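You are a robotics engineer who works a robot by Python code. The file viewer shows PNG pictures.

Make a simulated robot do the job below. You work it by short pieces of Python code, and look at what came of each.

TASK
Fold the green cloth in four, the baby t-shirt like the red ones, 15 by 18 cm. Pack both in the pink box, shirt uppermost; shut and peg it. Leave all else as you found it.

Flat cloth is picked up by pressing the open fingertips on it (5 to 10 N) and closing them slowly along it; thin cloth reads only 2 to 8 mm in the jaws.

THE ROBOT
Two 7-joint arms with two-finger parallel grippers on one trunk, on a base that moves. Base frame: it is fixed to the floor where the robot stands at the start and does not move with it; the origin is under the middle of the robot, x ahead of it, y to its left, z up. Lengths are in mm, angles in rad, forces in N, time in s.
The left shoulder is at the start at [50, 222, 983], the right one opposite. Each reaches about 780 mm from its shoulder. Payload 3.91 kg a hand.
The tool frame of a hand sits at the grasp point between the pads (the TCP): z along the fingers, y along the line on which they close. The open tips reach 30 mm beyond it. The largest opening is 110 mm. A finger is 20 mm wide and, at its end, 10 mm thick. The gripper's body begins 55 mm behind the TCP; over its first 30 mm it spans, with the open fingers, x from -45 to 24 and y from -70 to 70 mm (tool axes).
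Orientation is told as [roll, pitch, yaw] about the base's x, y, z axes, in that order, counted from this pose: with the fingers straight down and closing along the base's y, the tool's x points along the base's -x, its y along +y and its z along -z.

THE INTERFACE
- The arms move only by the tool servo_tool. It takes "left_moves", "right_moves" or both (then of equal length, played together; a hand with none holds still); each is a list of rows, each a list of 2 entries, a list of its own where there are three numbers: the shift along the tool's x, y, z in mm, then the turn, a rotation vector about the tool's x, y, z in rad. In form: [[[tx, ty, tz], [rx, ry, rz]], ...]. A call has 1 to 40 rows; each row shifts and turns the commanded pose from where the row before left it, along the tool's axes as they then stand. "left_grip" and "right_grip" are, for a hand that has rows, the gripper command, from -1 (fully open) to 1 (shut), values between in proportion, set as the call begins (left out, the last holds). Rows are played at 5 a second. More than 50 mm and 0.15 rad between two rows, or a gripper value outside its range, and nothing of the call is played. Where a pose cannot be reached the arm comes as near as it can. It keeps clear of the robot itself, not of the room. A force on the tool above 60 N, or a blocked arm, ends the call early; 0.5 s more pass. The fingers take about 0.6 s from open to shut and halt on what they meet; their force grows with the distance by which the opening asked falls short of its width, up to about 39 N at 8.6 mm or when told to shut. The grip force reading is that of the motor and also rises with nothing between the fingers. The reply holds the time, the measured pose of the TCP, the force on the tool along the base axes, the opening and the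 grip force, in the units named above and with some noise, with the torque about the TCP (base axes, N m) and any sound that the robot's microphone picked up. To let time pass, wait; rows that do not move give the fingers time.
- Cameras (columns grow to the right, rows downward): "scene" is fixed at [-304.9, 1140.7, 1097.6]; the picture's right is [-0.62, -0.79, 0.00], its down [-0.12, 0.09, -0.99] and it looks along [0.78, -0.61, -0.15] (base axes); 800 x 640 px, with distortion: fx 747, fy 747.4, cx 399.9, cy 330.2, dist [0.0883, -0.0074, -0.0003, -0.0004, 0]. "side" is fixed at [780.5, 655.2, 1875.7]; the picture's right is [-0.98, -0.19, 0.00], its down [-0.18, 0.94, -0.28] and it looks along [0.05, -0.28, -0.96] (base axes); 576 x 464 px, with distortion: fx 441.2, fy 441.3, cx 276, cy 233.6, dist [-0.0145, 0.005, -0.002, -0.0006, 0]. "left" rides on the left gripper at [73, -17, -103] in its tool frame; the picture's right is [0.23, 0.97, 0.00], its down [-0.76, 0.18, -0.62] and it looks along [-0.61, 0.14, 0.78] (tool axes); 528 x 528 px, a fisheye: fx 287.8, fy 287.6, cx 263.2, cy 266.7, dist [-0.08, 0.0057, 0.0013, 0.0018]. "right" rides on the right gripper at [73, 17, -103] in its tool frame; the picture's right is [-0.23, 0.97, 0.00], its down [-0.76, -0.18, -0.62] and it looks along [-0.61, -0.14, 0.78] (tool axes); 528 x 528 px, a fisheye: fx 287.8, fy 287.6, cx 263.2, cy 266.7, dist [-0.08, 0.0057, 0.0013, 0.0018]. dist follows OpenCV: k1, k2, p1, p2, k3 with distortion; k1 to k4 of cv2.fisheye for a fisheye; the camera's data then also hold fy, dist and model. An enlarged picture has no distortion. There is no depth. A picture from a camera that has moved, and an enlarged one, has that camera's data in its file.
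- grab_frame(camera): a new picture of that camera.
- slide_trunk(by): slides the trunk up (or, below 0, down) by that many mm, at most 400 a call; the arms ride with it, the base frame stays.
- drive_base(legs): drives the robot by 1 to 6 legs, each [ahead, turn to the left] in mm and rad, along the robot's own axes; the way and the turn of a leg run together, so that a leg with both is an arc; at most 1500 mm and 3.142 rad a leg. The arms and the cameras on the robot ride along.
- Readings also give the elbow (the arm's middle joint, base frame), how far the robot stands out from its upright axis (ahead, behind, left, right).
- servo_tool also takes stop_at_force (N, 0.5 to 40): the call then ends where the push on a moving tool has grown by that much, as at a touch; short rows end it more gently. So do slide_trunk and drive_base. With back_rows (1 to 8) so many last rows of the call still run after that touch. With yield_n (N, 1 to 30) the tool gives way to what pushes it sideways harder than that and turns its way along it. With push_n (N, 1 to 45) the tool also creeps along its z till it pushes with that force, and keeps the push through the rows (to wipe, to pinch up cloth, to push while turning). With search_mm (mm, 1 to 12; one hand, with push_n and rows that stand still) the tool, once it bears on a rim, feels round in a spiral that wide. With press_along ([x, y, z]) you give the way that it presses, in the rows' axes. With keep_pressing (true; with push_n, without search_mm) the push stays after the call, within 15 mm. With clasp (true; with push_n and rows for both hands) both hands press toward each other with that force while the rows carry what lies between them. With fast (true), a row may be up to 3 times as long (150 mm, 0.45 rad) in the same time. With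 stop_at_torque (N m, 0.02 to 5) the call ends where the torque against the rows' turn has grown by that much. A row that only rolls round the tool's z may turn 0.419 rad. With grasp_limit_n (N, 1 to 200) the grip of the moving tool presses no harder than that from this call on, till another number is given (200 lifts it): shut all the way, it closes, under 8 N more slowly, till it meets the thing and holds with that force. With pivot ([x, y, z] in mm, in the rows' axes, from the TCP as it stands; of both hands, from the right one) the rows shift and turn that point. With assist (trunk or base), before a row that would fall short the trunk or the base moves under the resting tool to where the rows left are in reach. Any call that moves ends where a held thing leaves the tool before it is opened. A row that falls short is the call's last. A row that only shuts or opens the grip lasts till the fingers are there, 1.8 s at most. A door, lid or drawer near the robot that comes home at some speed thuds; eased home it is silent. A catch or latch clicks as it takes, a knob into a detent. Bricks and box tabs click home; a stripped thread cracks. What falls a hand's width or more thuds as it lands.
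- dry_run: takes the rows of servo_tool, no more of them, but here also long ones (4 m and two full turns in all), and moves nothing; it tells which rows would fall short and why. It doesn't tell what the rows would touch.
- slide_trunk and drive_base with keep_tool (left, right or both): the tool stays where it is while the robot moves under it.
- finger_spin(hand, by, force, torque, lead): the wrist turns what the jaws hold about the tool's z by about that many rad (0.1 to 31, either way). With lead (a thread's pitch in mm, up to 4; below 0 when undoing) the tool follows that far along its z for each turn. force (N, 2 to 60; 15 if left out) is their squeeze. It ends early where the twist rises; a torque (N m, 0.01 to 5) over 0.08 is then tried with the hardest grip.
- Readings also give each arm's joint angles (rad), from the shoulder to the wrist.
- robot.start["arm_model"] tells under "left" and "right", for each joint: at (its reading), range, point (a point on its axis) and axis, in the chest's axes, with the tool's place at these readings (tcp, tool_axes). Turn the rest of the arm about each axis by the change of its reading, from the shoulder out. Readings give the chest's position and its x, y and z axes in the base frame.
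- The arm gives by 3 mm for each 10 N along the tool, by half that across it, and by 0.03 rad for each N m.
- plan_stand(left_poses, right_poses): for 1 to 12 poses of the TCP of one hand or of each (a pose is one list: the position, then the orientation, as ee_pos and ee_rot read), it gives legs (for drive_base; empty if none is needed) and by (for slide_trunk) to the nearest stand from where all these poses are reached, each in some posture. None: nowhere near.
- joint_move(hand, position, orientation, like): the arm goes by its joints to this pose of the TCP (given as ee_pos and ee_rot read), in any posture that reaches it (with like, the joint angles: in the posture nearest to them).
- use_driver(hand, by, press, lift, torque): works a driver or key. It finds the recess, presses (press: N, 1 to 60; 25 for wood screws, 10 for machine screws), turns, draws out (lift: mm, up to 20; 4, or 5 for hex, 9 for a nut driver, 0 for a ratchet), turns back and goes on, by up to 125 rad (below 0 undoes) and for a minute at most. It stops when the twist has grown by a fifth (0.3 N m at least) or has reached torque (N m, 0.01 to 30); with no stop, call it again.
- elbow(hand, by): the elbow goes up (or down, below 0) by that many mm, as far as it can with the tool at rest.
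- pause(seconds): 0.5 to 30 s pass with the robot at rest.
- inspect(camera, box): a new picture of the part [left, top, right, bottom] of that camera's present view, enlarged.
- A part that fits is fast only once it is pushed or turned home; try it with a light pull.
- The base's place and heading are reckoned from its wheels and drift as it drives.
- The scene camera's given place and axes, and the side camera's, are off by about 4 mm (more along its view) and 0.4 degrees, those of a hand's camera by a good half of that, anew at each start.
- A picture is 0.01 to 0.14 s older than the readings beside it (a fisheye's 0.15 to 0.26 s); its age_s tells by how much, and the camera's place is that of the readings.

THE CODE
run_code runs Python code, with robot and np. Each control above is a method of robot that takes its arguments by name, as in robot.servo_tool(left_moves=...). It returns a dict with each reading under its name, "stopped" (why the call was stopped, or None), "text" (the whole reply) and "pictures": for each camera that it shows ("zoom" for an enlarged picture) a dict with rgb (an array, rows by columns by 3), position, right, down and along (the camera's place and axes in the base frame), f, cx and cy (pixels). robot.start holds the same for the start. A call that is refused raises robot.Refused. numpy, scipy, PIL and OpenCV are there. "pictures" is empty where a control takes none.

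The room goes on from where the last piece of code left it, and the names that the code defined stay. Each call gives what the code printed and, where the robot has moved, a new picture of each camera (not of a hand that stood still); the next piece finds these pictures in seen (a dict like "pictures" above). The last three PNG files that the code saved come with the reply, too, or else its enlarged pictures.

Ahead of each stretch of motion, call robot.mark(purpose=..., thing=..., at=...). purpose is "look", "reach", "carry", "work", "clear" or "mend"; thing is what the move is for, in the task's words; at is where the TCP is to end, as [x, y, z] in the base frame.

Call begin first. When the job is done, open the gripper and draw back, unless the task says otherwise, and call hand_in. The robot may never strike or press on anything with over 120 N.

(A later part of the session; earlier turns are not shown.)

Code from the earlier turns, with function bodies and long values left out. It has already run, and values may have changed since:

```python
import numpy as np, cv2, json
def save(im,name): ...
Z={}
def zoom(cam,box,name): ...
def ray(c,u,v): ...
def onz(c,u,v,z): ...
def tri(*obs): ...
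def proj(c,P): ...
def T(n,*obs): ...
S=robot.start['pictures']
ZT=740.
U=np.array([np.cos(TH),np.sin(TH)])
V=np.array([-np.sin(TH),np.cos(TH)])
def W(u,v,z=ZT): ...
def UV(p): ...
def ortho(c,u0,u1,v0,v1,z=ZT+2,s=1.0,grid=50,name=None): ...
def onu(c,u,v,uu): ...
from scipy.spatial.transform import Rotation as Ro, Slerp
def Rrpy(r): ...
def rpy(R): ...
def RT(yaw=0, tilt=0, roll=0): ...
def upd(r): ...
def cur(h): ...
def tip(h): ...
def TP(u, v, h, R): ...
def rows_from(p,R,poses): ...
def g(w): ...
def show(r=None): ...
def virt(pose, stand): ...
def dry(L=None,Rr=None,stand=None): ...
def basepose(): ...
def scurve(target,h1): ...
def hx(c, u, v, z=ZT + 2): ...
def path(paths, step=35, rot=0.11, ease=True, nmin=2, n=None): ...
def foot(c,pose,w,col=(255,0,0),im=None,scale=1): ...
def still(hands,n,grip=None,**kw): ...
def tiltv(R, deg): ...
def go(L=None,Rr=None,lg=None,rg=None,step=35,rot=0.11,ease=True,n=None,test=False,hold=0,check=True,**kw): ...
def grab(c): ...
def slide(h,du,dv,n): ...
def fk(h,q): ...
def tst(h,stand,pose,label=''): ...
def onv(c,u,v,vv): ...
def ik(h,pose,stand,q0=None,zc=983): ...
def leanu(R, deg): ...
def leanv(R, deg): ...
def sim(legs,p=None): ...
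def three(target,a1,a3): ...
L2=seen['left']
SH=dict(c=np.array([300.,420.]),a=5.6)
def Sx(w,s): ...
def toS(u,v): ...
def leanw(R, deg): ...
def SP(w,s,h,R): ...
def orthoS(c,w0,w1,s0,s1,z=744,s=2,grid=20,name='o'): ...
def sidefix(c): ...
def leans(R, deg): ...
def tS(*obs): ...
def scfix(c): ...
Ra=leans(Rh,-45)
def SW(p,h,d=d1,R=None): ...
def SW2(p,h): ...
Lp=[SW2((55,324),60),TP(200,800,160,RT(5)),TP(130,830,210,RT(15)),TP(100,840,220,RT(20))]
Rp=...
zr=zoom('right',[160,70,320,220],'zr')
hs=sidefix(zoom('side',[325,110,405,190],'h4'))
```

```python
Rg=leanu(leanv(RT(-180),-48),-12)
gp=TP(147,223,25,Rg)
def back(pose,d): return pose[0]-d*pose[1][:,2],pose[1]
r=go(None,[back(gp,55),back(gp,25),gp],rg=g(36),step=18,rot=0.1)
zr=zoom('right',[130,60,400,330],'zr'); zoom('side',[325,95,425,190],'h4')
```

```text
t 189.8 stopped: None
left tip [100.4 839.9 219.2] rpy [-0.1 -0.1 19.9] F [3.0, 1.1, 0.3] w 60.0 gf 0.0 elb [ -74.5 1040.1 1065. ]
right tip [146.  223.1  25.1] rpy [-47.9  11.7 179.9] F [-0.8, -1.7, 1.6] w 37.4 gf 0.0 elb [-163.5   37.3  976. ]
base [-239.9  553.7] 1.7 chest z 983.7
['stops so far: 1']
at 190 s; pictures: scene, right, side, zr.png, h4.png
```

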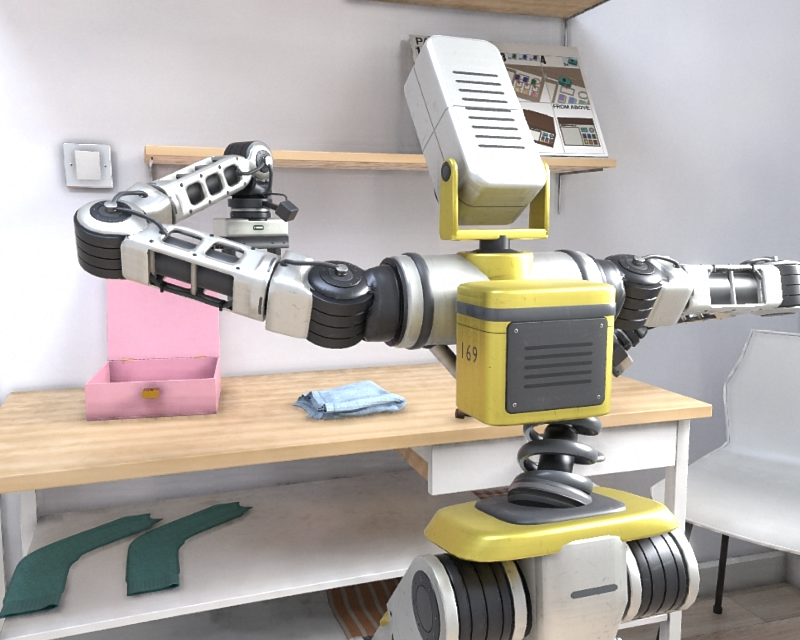

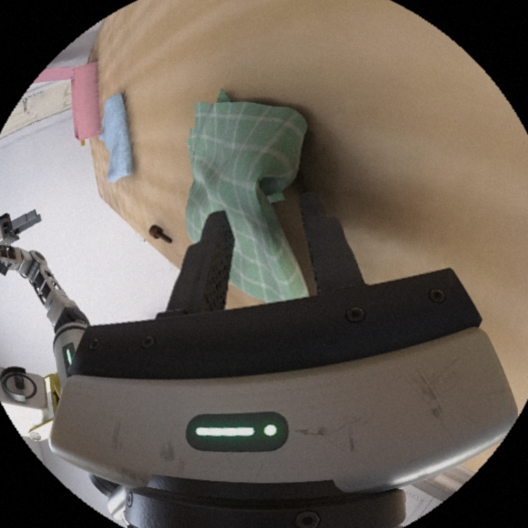

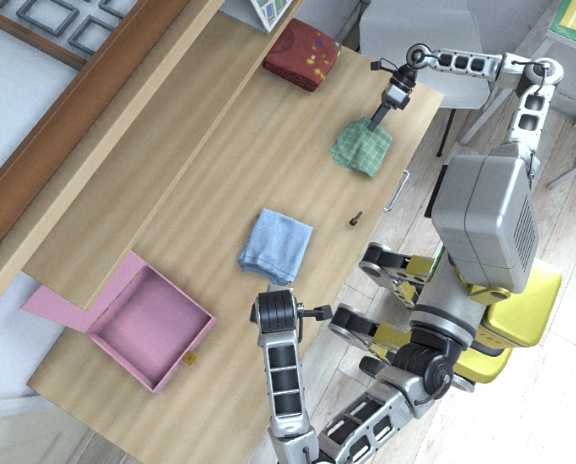

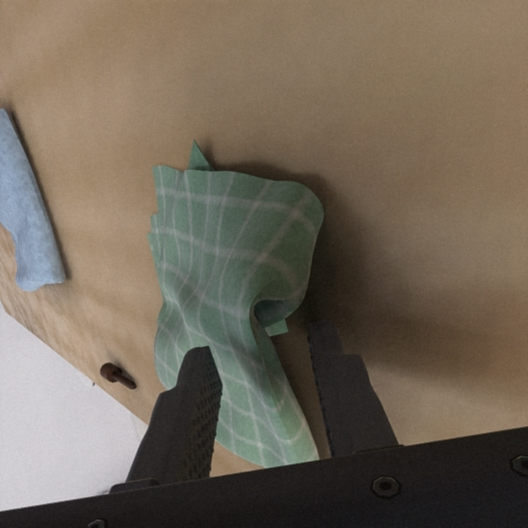

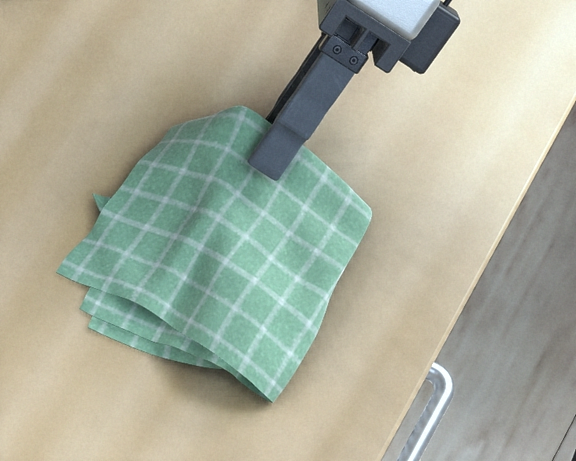

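```python
gp=TP(147,229,25,Rg)
r=go(None,[gp],n=2)
r=still(['right'],1,grip=1)
zoom('right',[130,60,400,330],'zr0')
robot.mark(purpose='carry',thing='green cloth',at=W(400,978,ZT+190).tolist())
Rv=RT(-180)
r=go(None,[TP(147,240,70,leanu(leanv(Rv,-35),-8)),TP(148,275,135,leanv(Rv,-15)),TP(150,300,200,Rv)],step=20,rot=0.09)
zoom('right',[130,60,400,330],'zr'); zoom('side',[315,75,425,190],'h4')
```

```text
t 190.7 stopped: None
left tip [100.4 839.9 219.2] rpy [-0.1 -0.1 19.9] F [3.0, 1.0, 0.2] w 60.0 gf 0.0 elb [ -74.5 1040.1 1065. ]
right tip [147.3 228.2  25.1] rpy [-47.9  11.7 179.9] F [0.1, -2.5, 1.2] w 37.4 gf 0.1 elb [-162.5   37.6  977. ]
base [-239.9  553.7] 1.7 chest z 983.7
['stops so far: 1']
t 192.0 stopped: None
left tip [100.4 839.9 219.2] rpy [-0.1 -0.1 19.9] F [3.0, 0.8, 0.2] w 60.0 gf 0.0 elb [ -74.5 1040.1 1065. ]
right tip [147.4 228.2  25.1] rpy [ -47.7   12.1 -179.7] F [0.1, -1.4, 1.7] w 2.3 gf 38.8 elb [-162.5   37.6  977. ]
base [-239.9  553.7] 1.7 chest z 983.7
['stops so far: 1']
t 195.3 stopped: None
left tip [100.4 839.7 219.3] rpy [-0.1 -0.1 19.9] F [3.0, 1.3, 0.3] w 60.0 gf 0.0 elb [ -74.5 1040.1 1065. ]
right tip [150.1 299.6 200.7] rpy [ -0.4  -0.3 179.9] F [-0.7, -0.4, -0.6] w 2.3 gf 38.8 elb [ -48.    97.9 1102. ]
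base [-239.8  553.6] 1.7 chest z 983.6
['stops so far: 1']
at 196 s; pictures: scene, right, side, zr0.png, zr.png, h4.png
```

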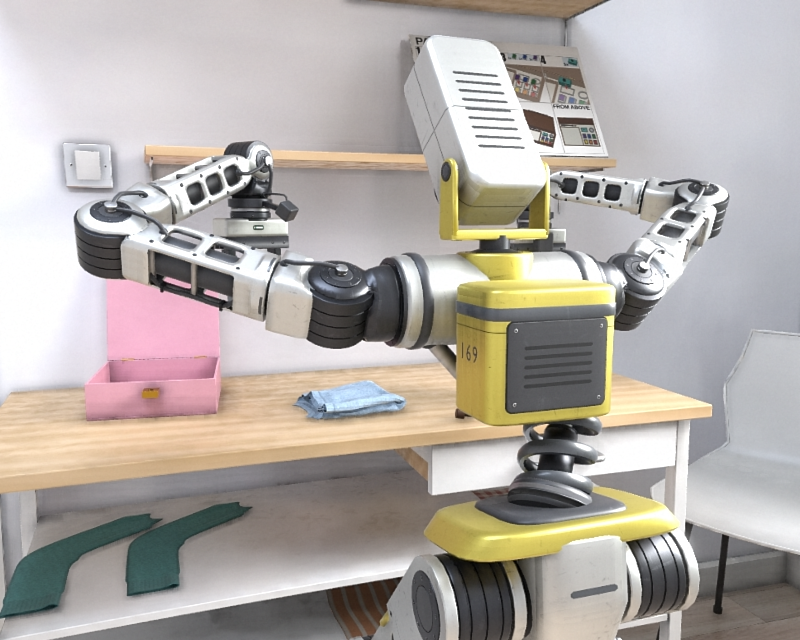

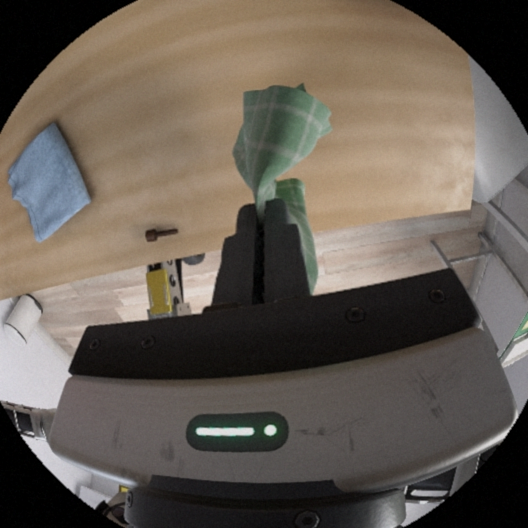

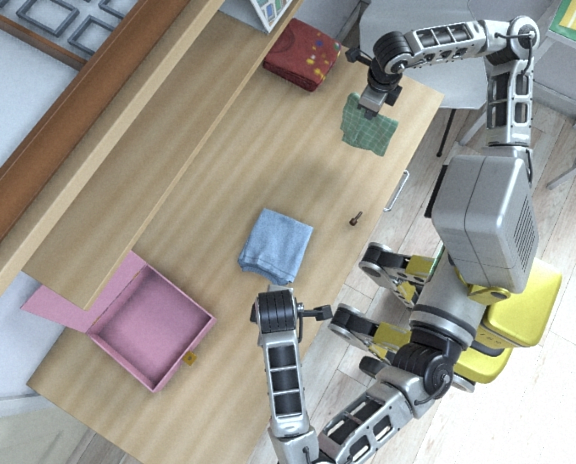

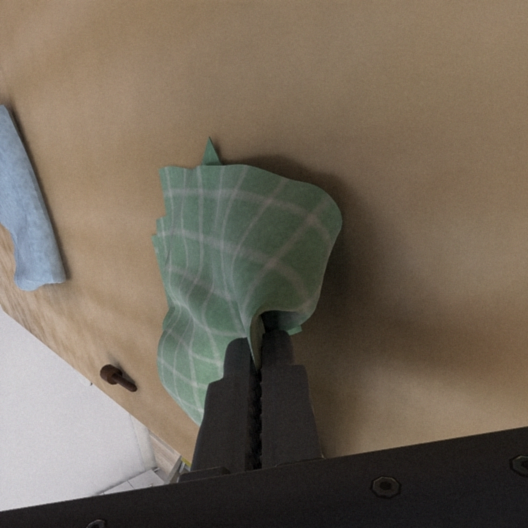

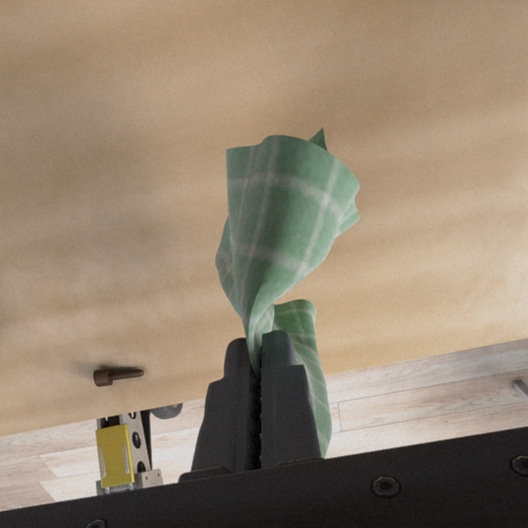

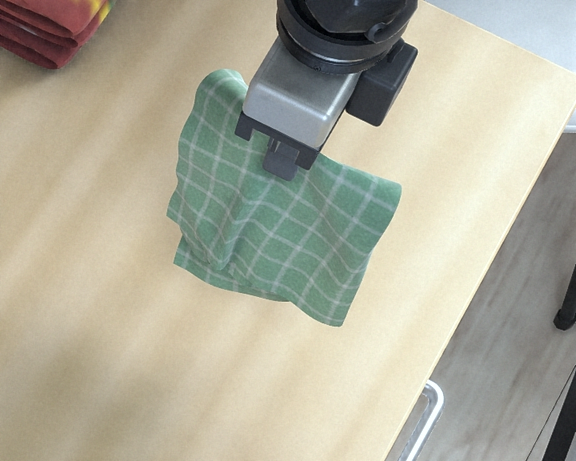

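```python
BX=dict(c=np.array([359.,984.]),a=-7.9)
def Bx(d,l):
    a=np.radians(BX['a']); return BX['c']+d*np.array([np.cos(a),np.sin(a)])+l*np.array([-np.sin(a),np.cos(a)])
def toB(u,v):
    a=np.radians(BX['a']); d=np.array([u,v])-BX['c']; return np.array([d@[np.cos(a),np.sin(a)],d@[-np.sin(a),np.cos(a)]])
def leanb(R,deg): # hand top leans to the back of the box
    a=np.radians(BX['a']); ax=-np.sin(a)*U+np.cos(a)*V
    return Ro.from_rotvec(np.radians(deg)*np.r_[ax,0]).as_matrix()@R
def BP(d,l,h,R): return TP(*Bx(d,l),h,R)
Rb=RT(-90+BX['a'])
poses={'lay0':BP(70,0,200,leanb(Rb,-20)),'lay1':BP(62,0,130,leanb(Rb,-25)),'lay2':BP(-60,0,45,leanb(Rb,-45)),'fix':BP(60,60,10,leanb(Rb,-15)),
'shirt':TP(211,590,15,leanv(RT(-175),-45)),'tab':BP(170,0,295,RT(BX['a'],70)),'tab2':BP(0,0,290,RT(BX['a'],40)),'tab3':BP(-122,0,65,RT(BX['a'],0)),
'peg':TP(58,486,2,leanv(RT(-262),45)),'ins':BP(-118,0,85,RT(BX['a'],45))}
for st in[(-240,900,12),(-240,950,8),(-240,1000,0),(-240,1030,0),(-235,980,5)]:
    out=[]
    for k,p in poses.items():
        best=min((ik('right',p,st,q0)[1] for q0 in([2,0.4,-1.6,1.5,-1,1.6,j] for j in(-2,0,2))))
        sh=np.array(st[:2])+50*np.array([np.cos(np.radians(st[2])),np.sin(np.radians(st[2]))])+222*np.array([np.sin(np.radians(st[2])),-np.cos(np.radians(st[2]))])
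        wr=UV(p[0]-190*p[1][:,2]); out.append(f"{k}:{best:.0f}/{np.linalg.norm(wr-np.r_[sh,983]):.0f}")
    print(st,' '.join(out))
```

```text
(-240, 900, 12) lay0:10/600 lay1:0/564 lay2:0/434 fix:27/623 shirt:0/446 tab:0/568 tab2:0/524 tab3:0/493 peg:0/226 ins:0/403
(-240, 950, 8) lay0:4/593 lay1:0/556 lay2:0/414 fix:19/612 shirt:0/484 tab:0/559 tab2:0/511 tab3:0/479 peg:0/253 ins:0/377
(-240, 1000, 0) lay0:13/604 lay1:0/566 lay2:0/412 fix:25/620 shirt:0/533 tab:0/569 tab2:0/514 tab3:0/484 peg:0/296 ins:0/370
(-240, 1030, 0) lay0:6/595 lay1:0/556 lay2:0/396 fix:16/608 shirt:0/553 tab:0/558 tab2:0/502 tab3:0/471 peg:0/311 ins:0/351
(-235, 980, 5) lay0:1/588 lay1:0/550 lay2:0/402 fix:13/605 shirt:0/505 tab:0/553 tab2:0/502 tab3:0/471 peg:0/269 ins:0/362
at 196 s; pictures: none, as the robot has not moved
```

```python
legs=three(np.array([-260,985,22]),-42.,0.); print(legs,sim(legs[:1]),sim(legs[:2]),sim(legs))
robot.mark(purpose='carry',thing='green cloth',at=W(400,978,ZT+190).tolist())
r=robot.drive_base(legs=legs); show(r)
```

```text
[[-42.0, 1.5276803708126234], [458.5787707845696, 0.0], [0.0, -1.1725751640007993]] [-266.5  526.5   89.2] [-260.   985.    89.2] [-260.  985.   22.]
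t 205.6 stopped: None
left tip [ -12.  1365.7  219.5] rpy [-0.1 -0.1 38.1] F [2.0, 1.8, 0.8] w 60.0 gf 0.0 elb [-239.9 1501.4 1065. ]
right tip [204.3 869.1 200. ] rpy [  -0.3    0.1 -161.8] F [0.4, -0.2, -0.3] w 2.3 gf 39.1 elb [  79.8  614.1 1102. ]
base [-246.4  992. ] 19.8 chest z 983.6
at 206 s; pictures: scene, right, left, side
```

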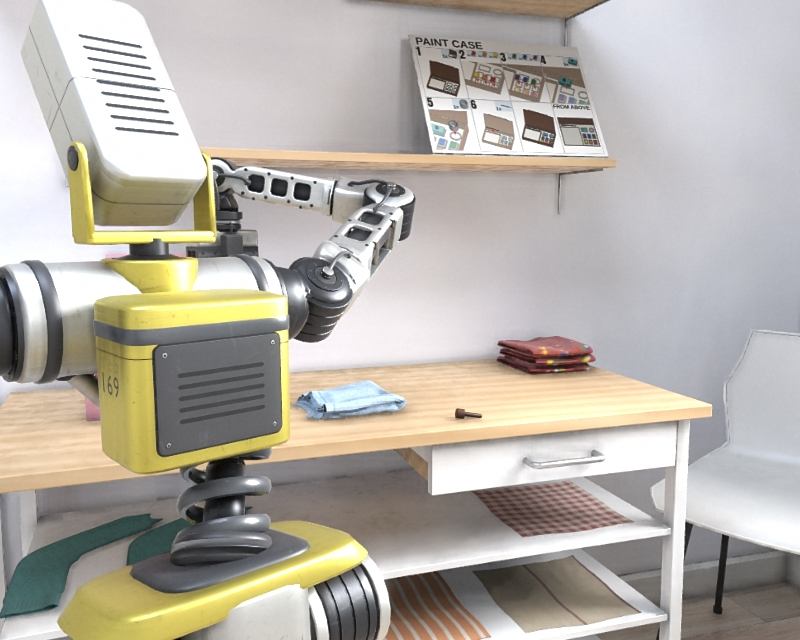

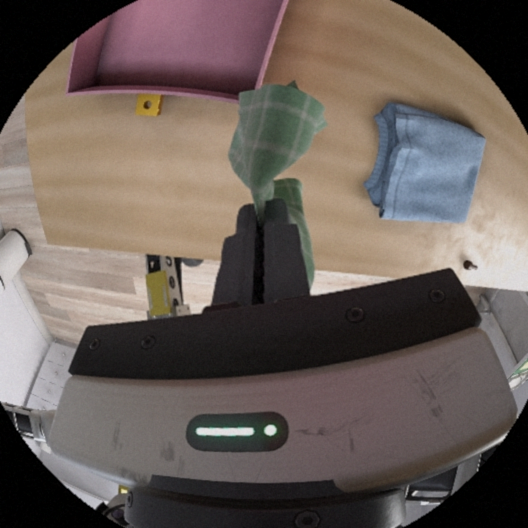

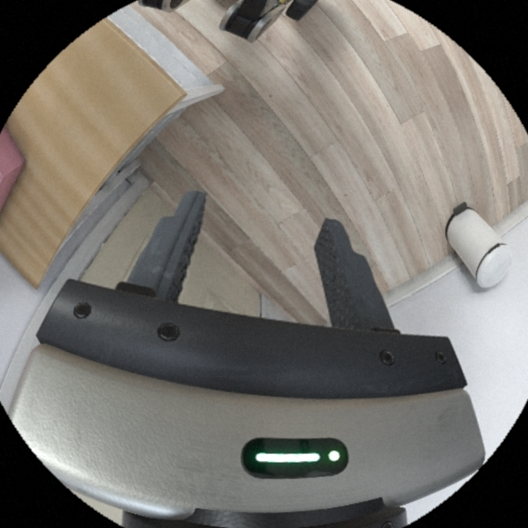

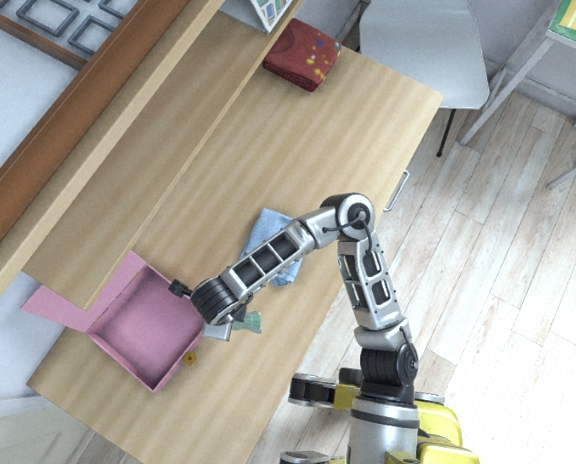

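```python
R3=seen['right']
zr=zoom('right',[55,0,300,130],'zr')
for n,px,z in[('FL rim',(67,93),808),('hole',(147,104),796),('peg',(470,265),748),('shirt fold near',(467,221),760),('shirt fold far',(485,138),765),('col near',(363,184),744),('col far',(373,118),744)]:
    print(n,UV(onz(R3,*px,z)))
ortho(R3,150,480,840,1160,z=808,s=2.5,grid=20,name='o1')
ortho(Z['c'],150,480,840,1160,z=808,s=2.5,grid=20,name='o2')
```

```text
FL rim [ 287.8 1090.4  808. ]
hole [255.  991.2 796. ]
peg [ 61.5 474.6 748. ]
shirt fold near [150.7 549.4 760. ]
shirt fold far [288.9 572.3 765. ]
col near [164.5 739.5 744. ]
col far [254.5 744.8 744. ]
at 208 s; pictures: zr.png, o1.png, o2.png
```

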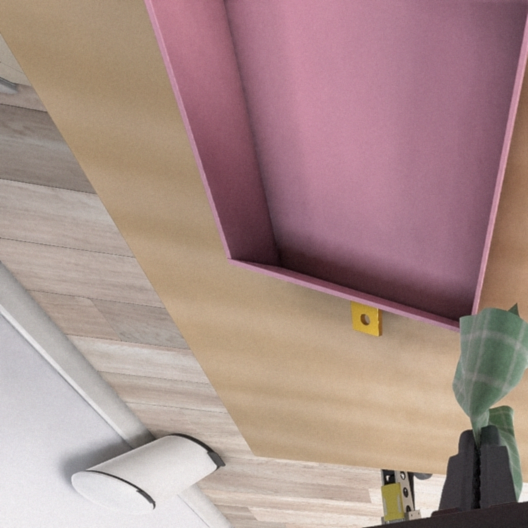

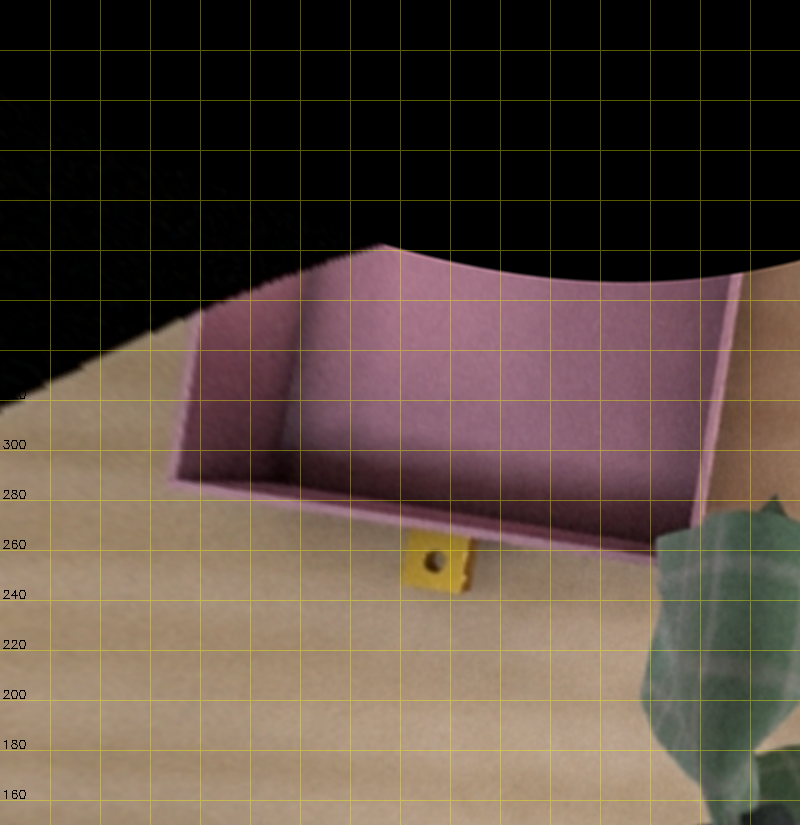

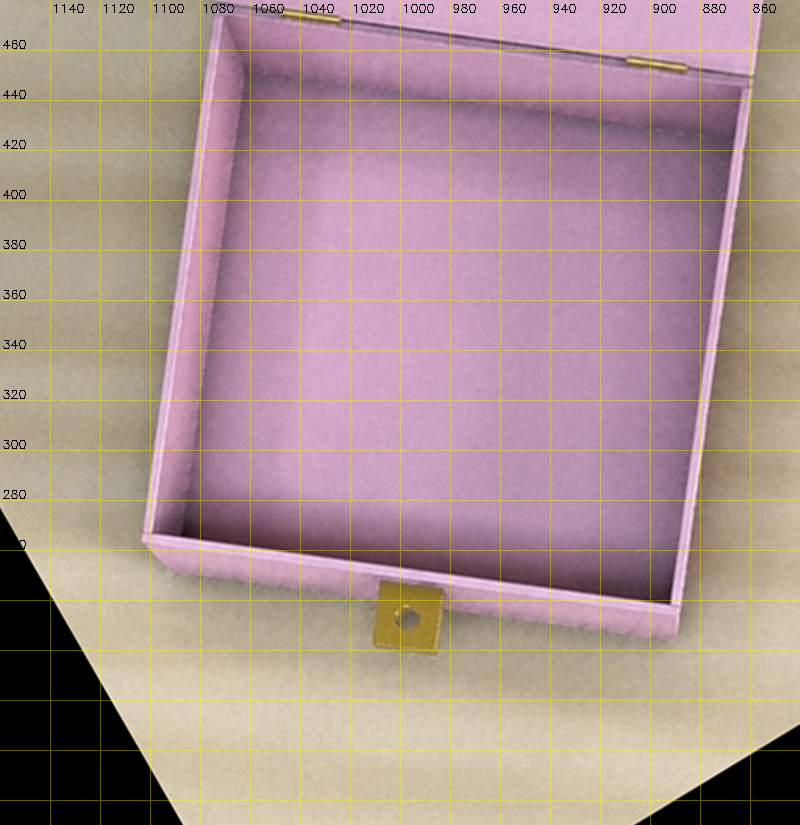

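```python
BX['c']=np.array([377.4,969.]); BX['a']=-9.0
SOFF=np.r_[22*U-11*V,0]
Rb=RT(-90+BX['a'])
robot.mark(purpose='carry',thing='green cloth',at=BP(-45,0,40,leanb(Rb,-35))[0].tolist())
r=go(None,[BP(-90,-45,225,leanb(RT(-130),-8)),BP(20,0,225,leanb(Rb,-16)),BP(60,0,175,leanb(Rb,-22))],step=28,rot=0.1)
zoom('right',[130,60,400,330],'zr'); zoom('side',[80,240,240,400],'h4')
```

```text
t 211.4 stopped: None
left tip [ -11.8 1365.5  219.5] rpy [-0.2 -0.1 38.1] F [1.3, 1.9, 0.7] w 60.0 gf 0.1 elb [-239.9 1501.4 1065. ]
right tip [436.5 959.  174.6] rpy [ 22.1  -0.2 -99.2] F [1.6, 0.4, -1.1] w 2.3 gf 39.3 elb [ 153.8  768.4 1089. ]
base [-246.4  991.9] 19.8 chest z 983.8
['the right wrist leant on something, up to 18 N', 'stops so far: 1']
at 212 s; pictures: scene, right, side, zr.png, h4.png
```

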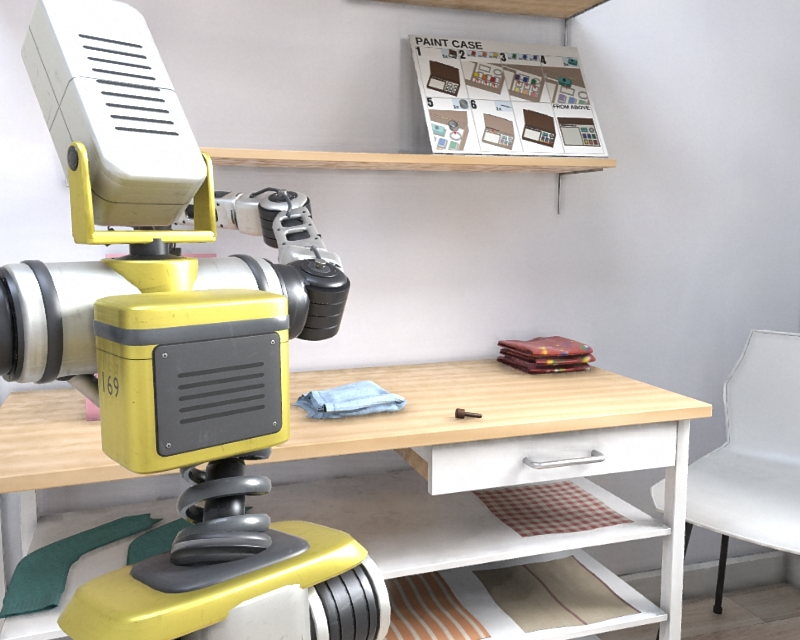

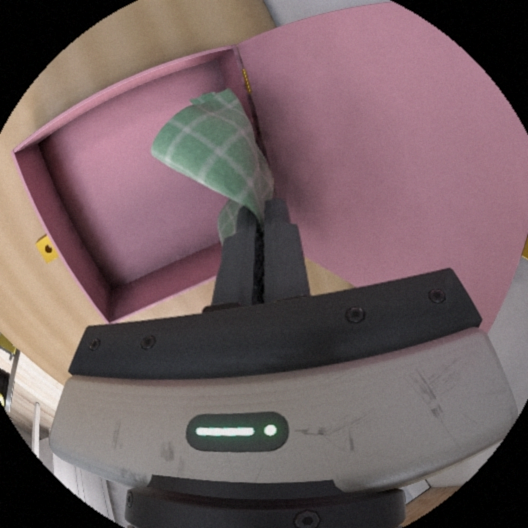

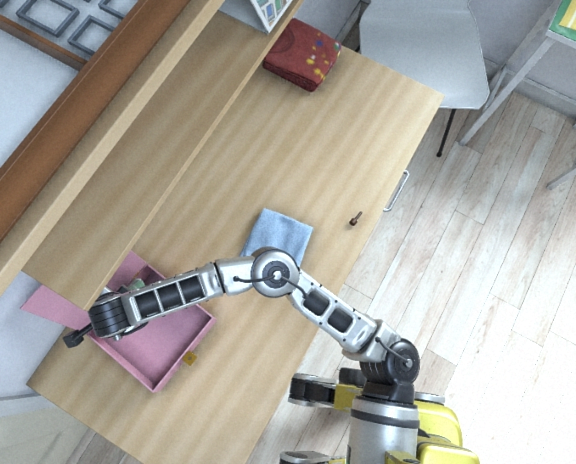

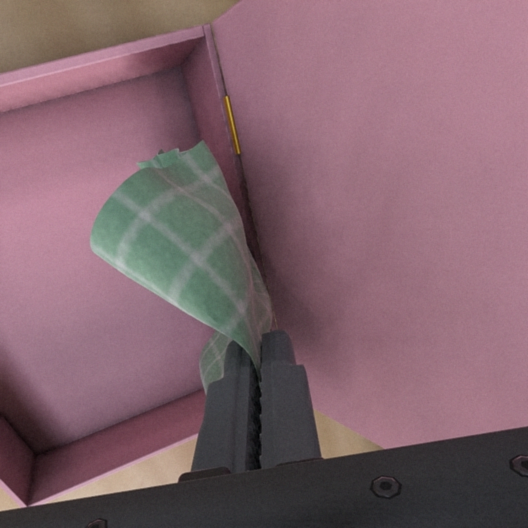

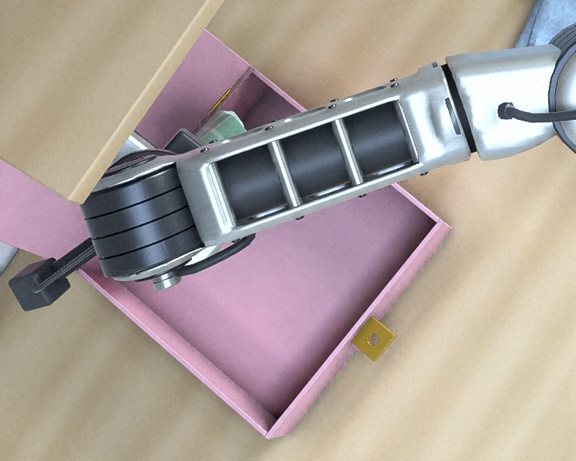

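```python
def shelfgap(pose):
    g_=1e9
    for k,rad in((190,58),(130,55)):
        w=UV(pose[0]-k*pose[1][:,2]); d=np.array([max(355-w[0],0),max(w[1]-975,0),max(1196-w[2],0)]); g_=min(g_,np.linalg.norm(d)-rad)
    return g_
_go=go
def go(L=None,Rr=None,**kw):
    ps={}
    if L: ps['left']=L
    if Rr: ps['right']=Rr
    o=path(ps,kw.get('step',35),kw.get('rot',0.11),True,n=kw.get('n'))
    m=min(shelfgap(p) for h in o for p in o[h])
    if m<12: raise RuntimeError(f'shelf gap {m:.0f}')
    return _go(L,Rr,**kw)
print(shelfgap(BP(20,0,225,leanb(Rb,-16))),shelfgap(cur('right')))
r=go(None,[BP(62,0,148,leanb(Rb,-24)),BP(38,0,116,leanb(Rb,-28)),BP(-4,0,80,leanb(Rb,-32)),BP(-34,0,54,leanb(Rb,-35)),BP(-46,0,40,leanb(Rb,-35))],step=18,rot=0.08)
zoom('right',[110,50,420,330],'zr'); zoom('side',[80,240,240,400],'h4')
```

```text
-31.619022781828736 19.580673176580305
t 215.6 stopped: None
left tip [ -11.9 1365.4  219.5] rpy [-0.1 -0.1 38.1] F [0.3, 1.6, 1.6] w 60.0 gf 0.1 elb [-239.9 1501.4 1064. ]
right tip [331.7 976.   40.7] rpy [ 34.6   0.  -99. ] F [1.0, 0.2, -0.4] w 2.3 gf 39.3 elb [ 155.   730.8 1063. ]
base [-246.4  991.9] 19.8 chest z 982.9
['stops so far: 1']
at 216 s; pictures: scene, right, side, zr.png, h4.png
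```

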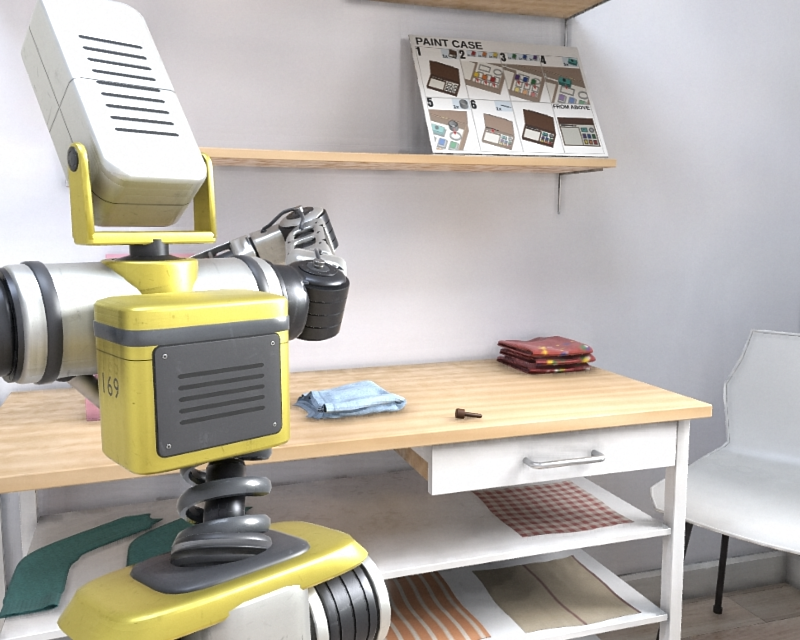

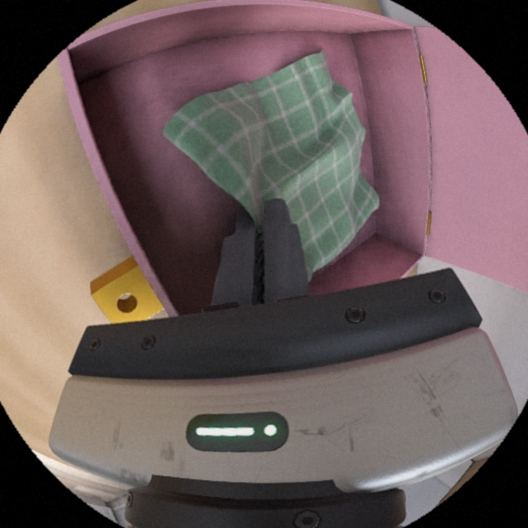

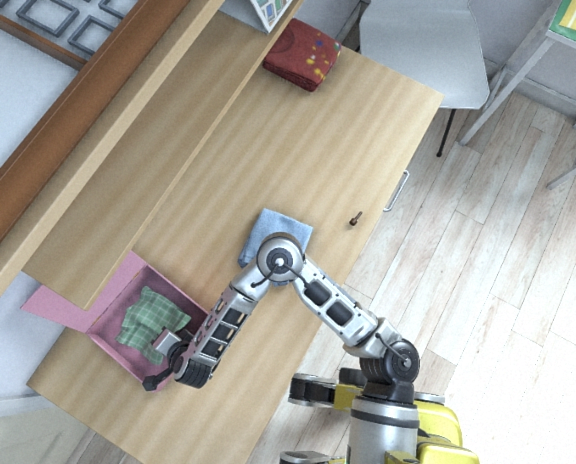

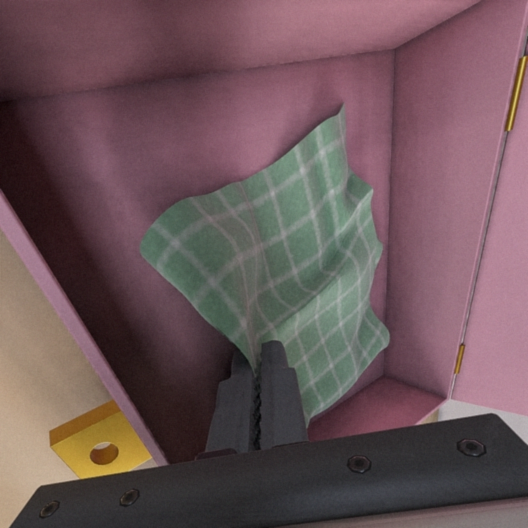

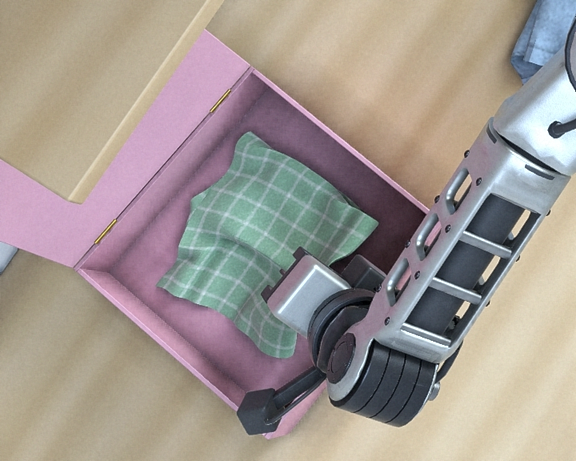

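```python
Rq=leanb(Rb,-35)
robot.mark(purpose='clear',thing='green cloth',at=BP(-70,-40,170,Rb)[0].tolist())
r=go(None,[BP(-47,0,34,leanb(Rb,-33))],rg=g(17),n=2)
r=go(None,[BP(-70,0,72,leanb(Rb,-32)),BP(-70,-20,125,leanb(Rb,-22)),BP(-50,-55,160,leanb(Rb,-10))],step=20,rot=0.1)
zoom('right',[110,20,420,300],'zr'); zoom('side',[80,240,240,400],'h4')
```

```text
t 216.4 stopped: None
left tip [ -11.8 1365.4  219.5] rpy [-0.2 -0.1 38.1] F [0.4, 1.5, 1.5] w 60.0 gf 0.1 elb [-239.9 1501.4 1064. ]
right tip [330.9 976.3  33.3] rpy [ 33.3   0.2 -99.1] F [0.7, 2.7, -0.3] w 17.4 gf 0.0 elb [ 156.3  730.2 1059. ]
base [-246.4  991.9] 19.8 chest z 982.9
['stops so far: 1']
t 219.0 stopped: None
left tip [ -11.9 1365.4  219.5] rpy [-0.1 -0.1 38.1] F [0.5, 1.9, 1.1] w 60.0 gf 0.0 elb [-239.9 1501.4 1065. ]
right tip [319.9 923.5 160.7] rpy [ 10.    0.1 -98.8] F [0.5, -0.5, 0.0] w 17.4 gf 0.0 elb [ 129.5  685.1 1093. ]
base [-246.4  991.9] 19.8 chest z 983.9
['stops so far: 1']
at 219 s; pictures: scene, right, side, zr.png, h4.png
```

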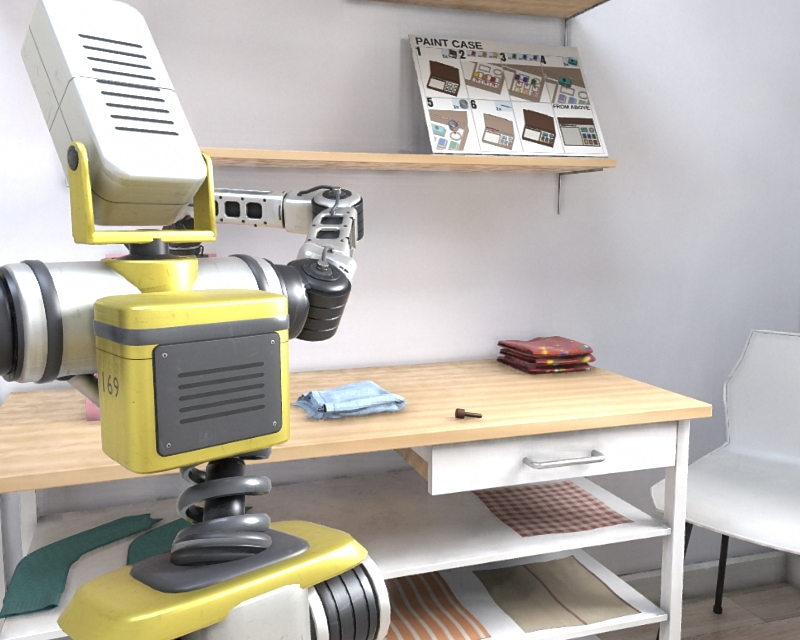

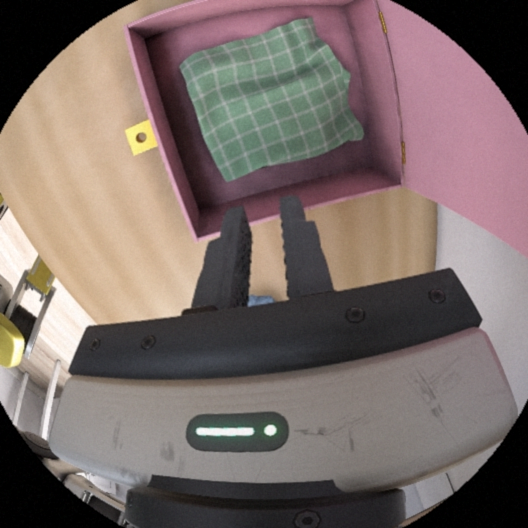

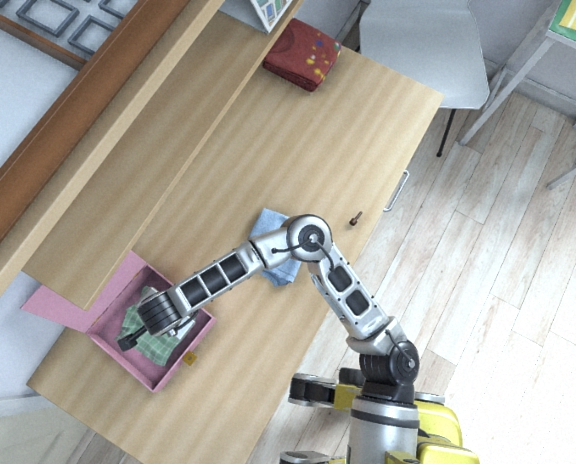

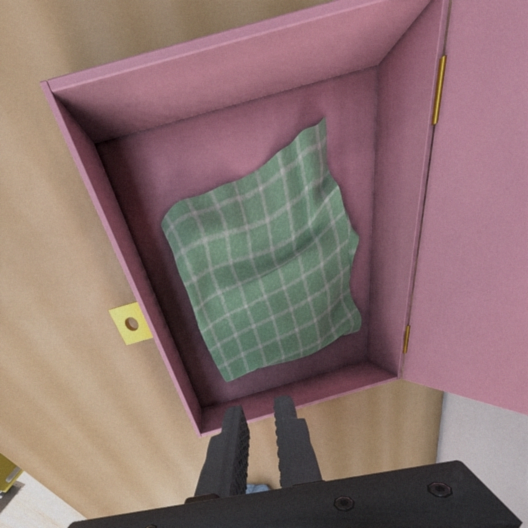

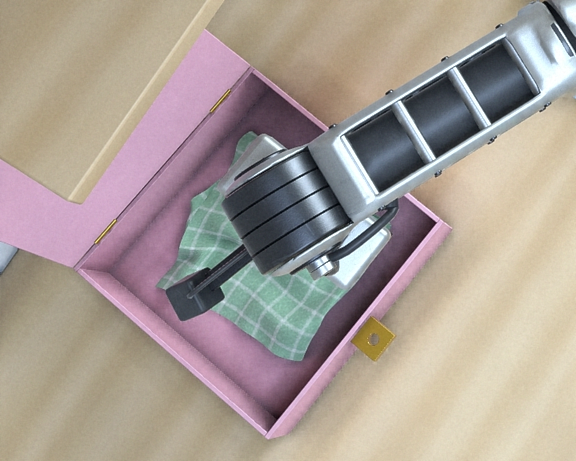

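```python
def orthoB(c,z,name,lim=130,s=3,grid=20):
    sv=dict(SH); SH.update(c=BX['c'],a=BX['a']); orthoS(c,-lim-10,lim,-lim,lim,z=z,s=s,grid=grid,name=name); SH.update(sv)
zr=zoom('right',[165,5,375,195],'zr')
orthoB(zr,755,'o1'); orthoB(seen['right'],808,'o2',s=2.5)
def tB(*obs):
    p,e=tri(*obs); q=UV(p); return np.r_[toB(q[0],q[1]),q[2]-ZT],e
R4=seen['right']; hs=sidefix(Z['h4'])
print(tB((R4,311,17),(hs,157,286)),tB((R4,362,138),(hs,249,131)),tB((R4,181,65),(hs,301,359)),tB((R4,141,137),(hs,373,340)))
```

```text
(array([64.3, 91.6, -1.9]), [0.1, 0.1]) (array([ 88.8, -60.6,  14.3]), [2.4, 2.4]) (array([-78. ,  58. ,   8.6]), [2.5, 2.5]) (array([-123.4,    1.9,   55.6]), [2.3, 2.3])
at 219 s; pictures: zr.png, o1.png, o2.png
```

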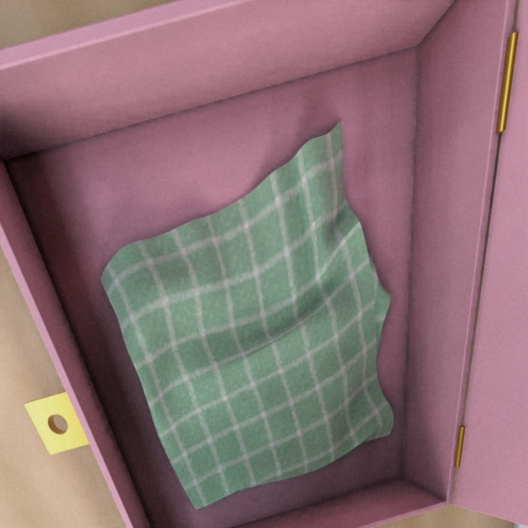

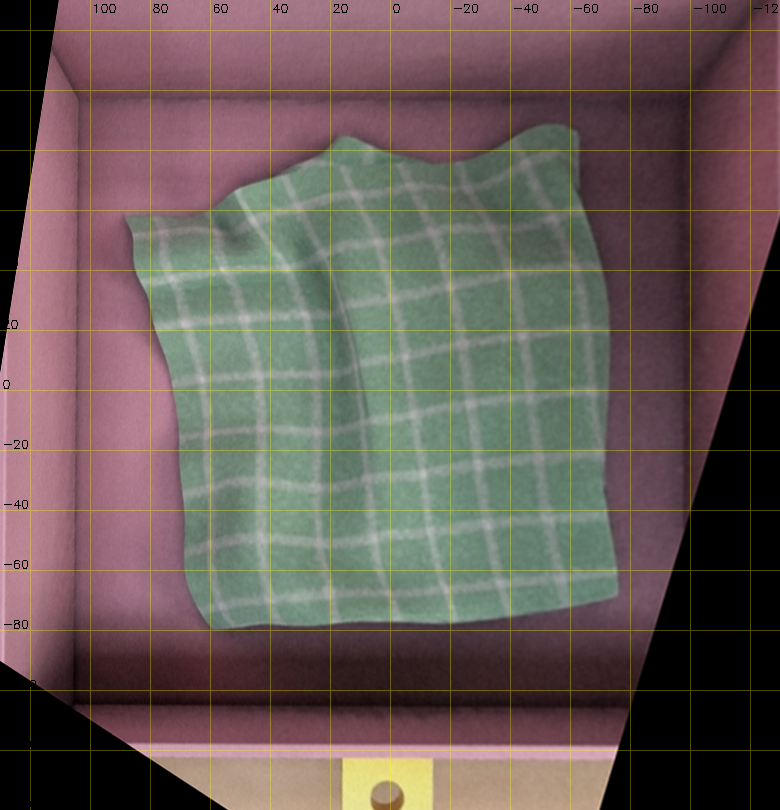

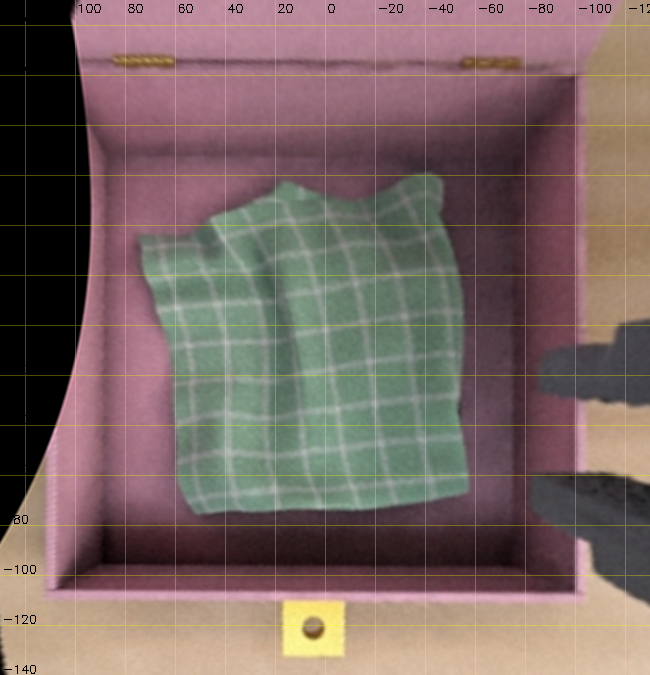

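```python
SH['c']=SH['c']+np.array([12.,-11.]); SH['a']=4.0
Rs=RT(-180+SH['a'])
robot.mark(purpose='reach',thing='baby t-shirt',at=SP(0,190,15,leans(Rs,-40))[0].tolist())
r=go(None,[TP(265,740,150,leans(RT(-135),-15)),SP(0,160,95,leans(RT(-168),-32)),SP(0,138,50,leans(Rs,-40))],rg=g(44),step=32,rot=0.12)
zoom('right',[110,40,380,300],'zr'); zoom('scene',[280,350,440,430],'h1'); zoom('side',[215,185,335,300],'h4')
```

```text
t 223.1 stopped: None
left tip [ -11.8 1365.4  219.6] rpy [-0.2 -0.1 38.1] F [-0.2, 2.4, 0.9] w 60.0 gf 0.1 elb [-239.9 1501.4 1064. ]
right tip [231.2 521.1  51.6] rpy [ -39.7   -0.1 -175.8] F [-0.2, -0.5, 1.8] w 44.4 gf 0.1 elb [ -9.3 522.3 979. ]
base [-246.4  991.9] 19.8 chest z 982.6
['stops so far: 1']
at 223 s; pictures: scene, right, side, zr.png, h1.png, h4.png
```

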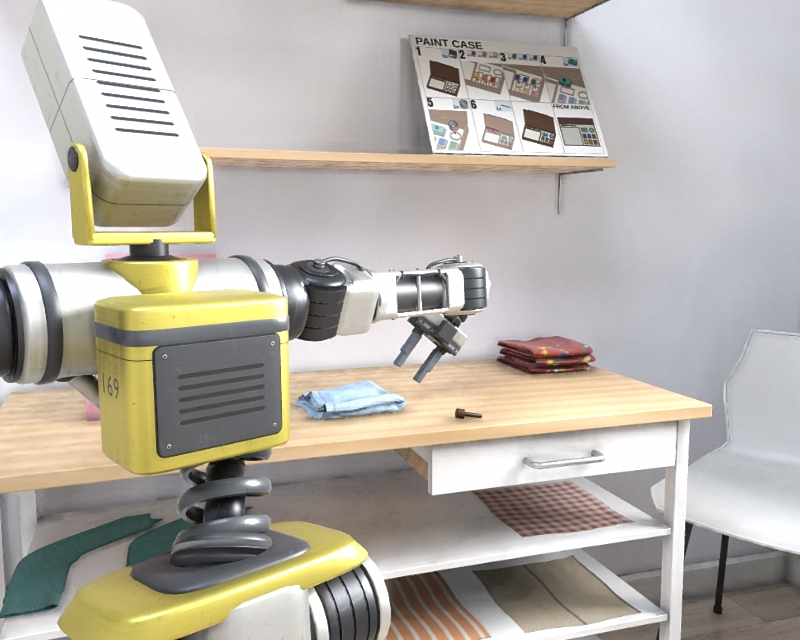

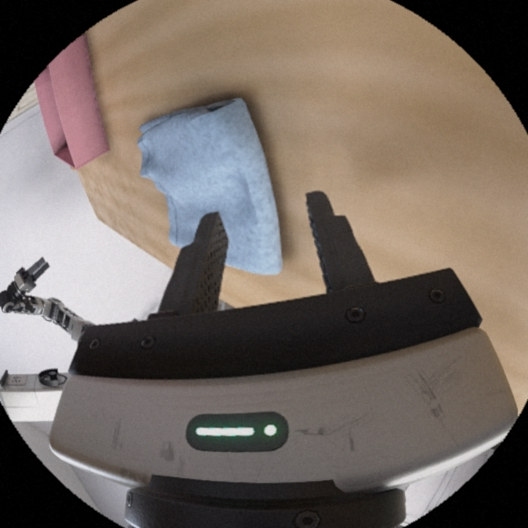

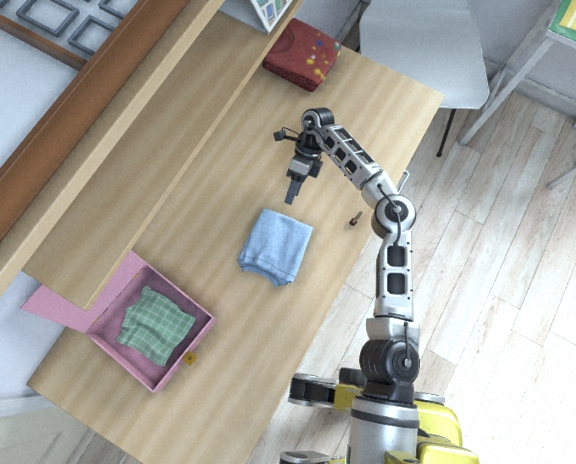

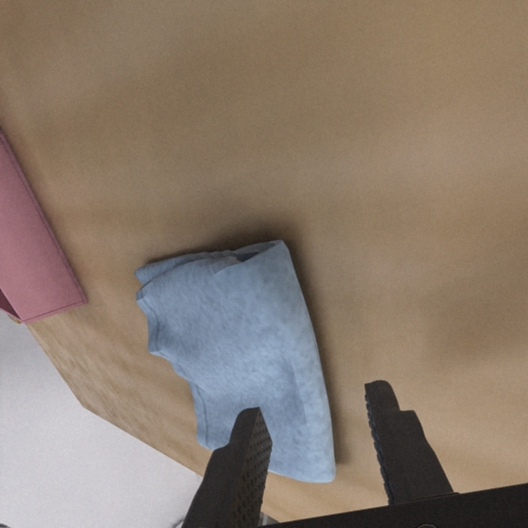

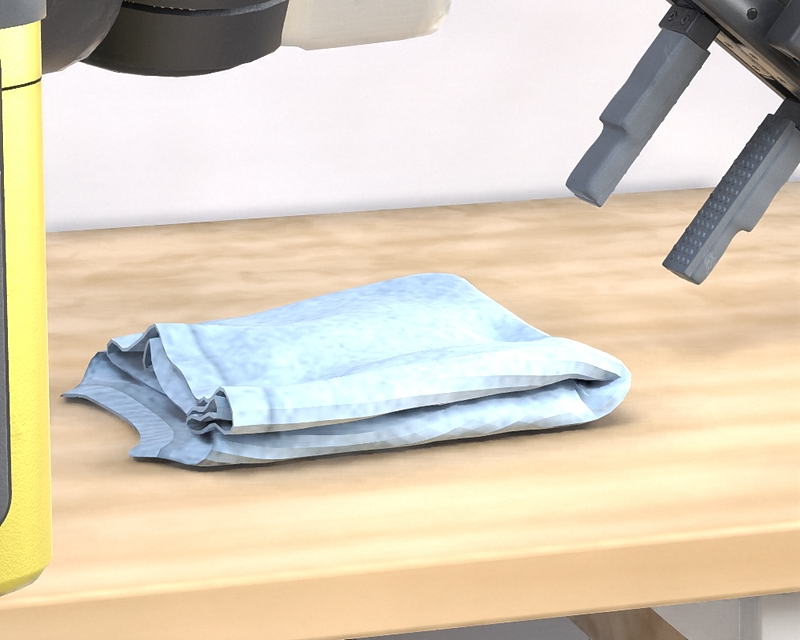

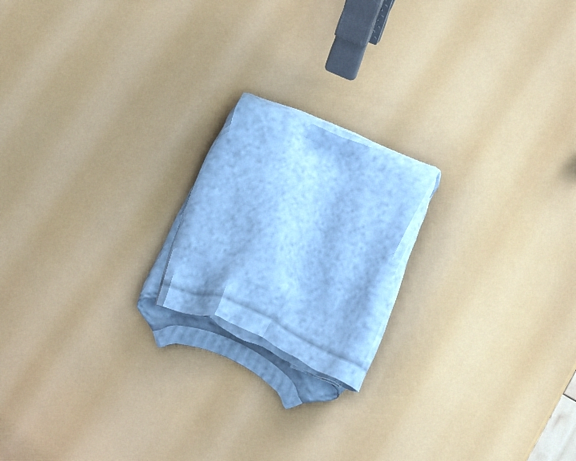

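```python
p,R=cur('right'); t=p+30*R[:,2]
sg=1 if R[2,1]>0 else -1
up=t+sg*R[:,1]*(22.2+8); lo=t-sg*R[:,1]*(22.2+5)
q=onz(Z['h4'],340,78,up[2]); off=up-q; print('side off',UV(up)-UV(q)); SOFF=off
q2,e=tri((Z['h4'],340,78),(Z['h1'],582,196)); print(UV(up)-UV(q2),e)
hs=sidefix(Z['h4']); zr=Z['zr']
for n,a,b in[('far corner',(283,240),(246,93)),('near corner',(334,480),(441,171)),('mid',(322,365),(345,129)),('q1',(307,305),(296,111)),('q3',(331,425),(395,150)),('col far',(136,271),(159,347)),('hem far',(137,296),(158,304))]:
    print(n,tS((zr,*a),(hs,*b)))
orthoS(hs,-110,110,140,380,z=760,s=3,grid=10,name='o1')
```

```text
side off [ 8.6 -7.2  0. ]
[ 9.1 -5.8 -1.2] [1.8, 1.8]
far corner (array([ 63. , 174.8,   5.2]), [0.7, 0.7])
near corner (array([-79.5, 170.8,  14.5]), [0.9, 0.9])
mid (array([ -4.2, 169.5,   0.9]), [5.0, 5.0])
q1 (array([ 30.2, 171.4,   1.3]), [3.6, 3.6])
q3 (array([-42.4, 169.6,   4.8]), [4.1, 4.1])
col far (array([ 50.7, 355.6,  -7.4]), [13.3, 13.3])
hem far (array([ 48.6, 332.9,  13.7]), [1.1, 1.1])
at 223 s; pictures: o1.png
```

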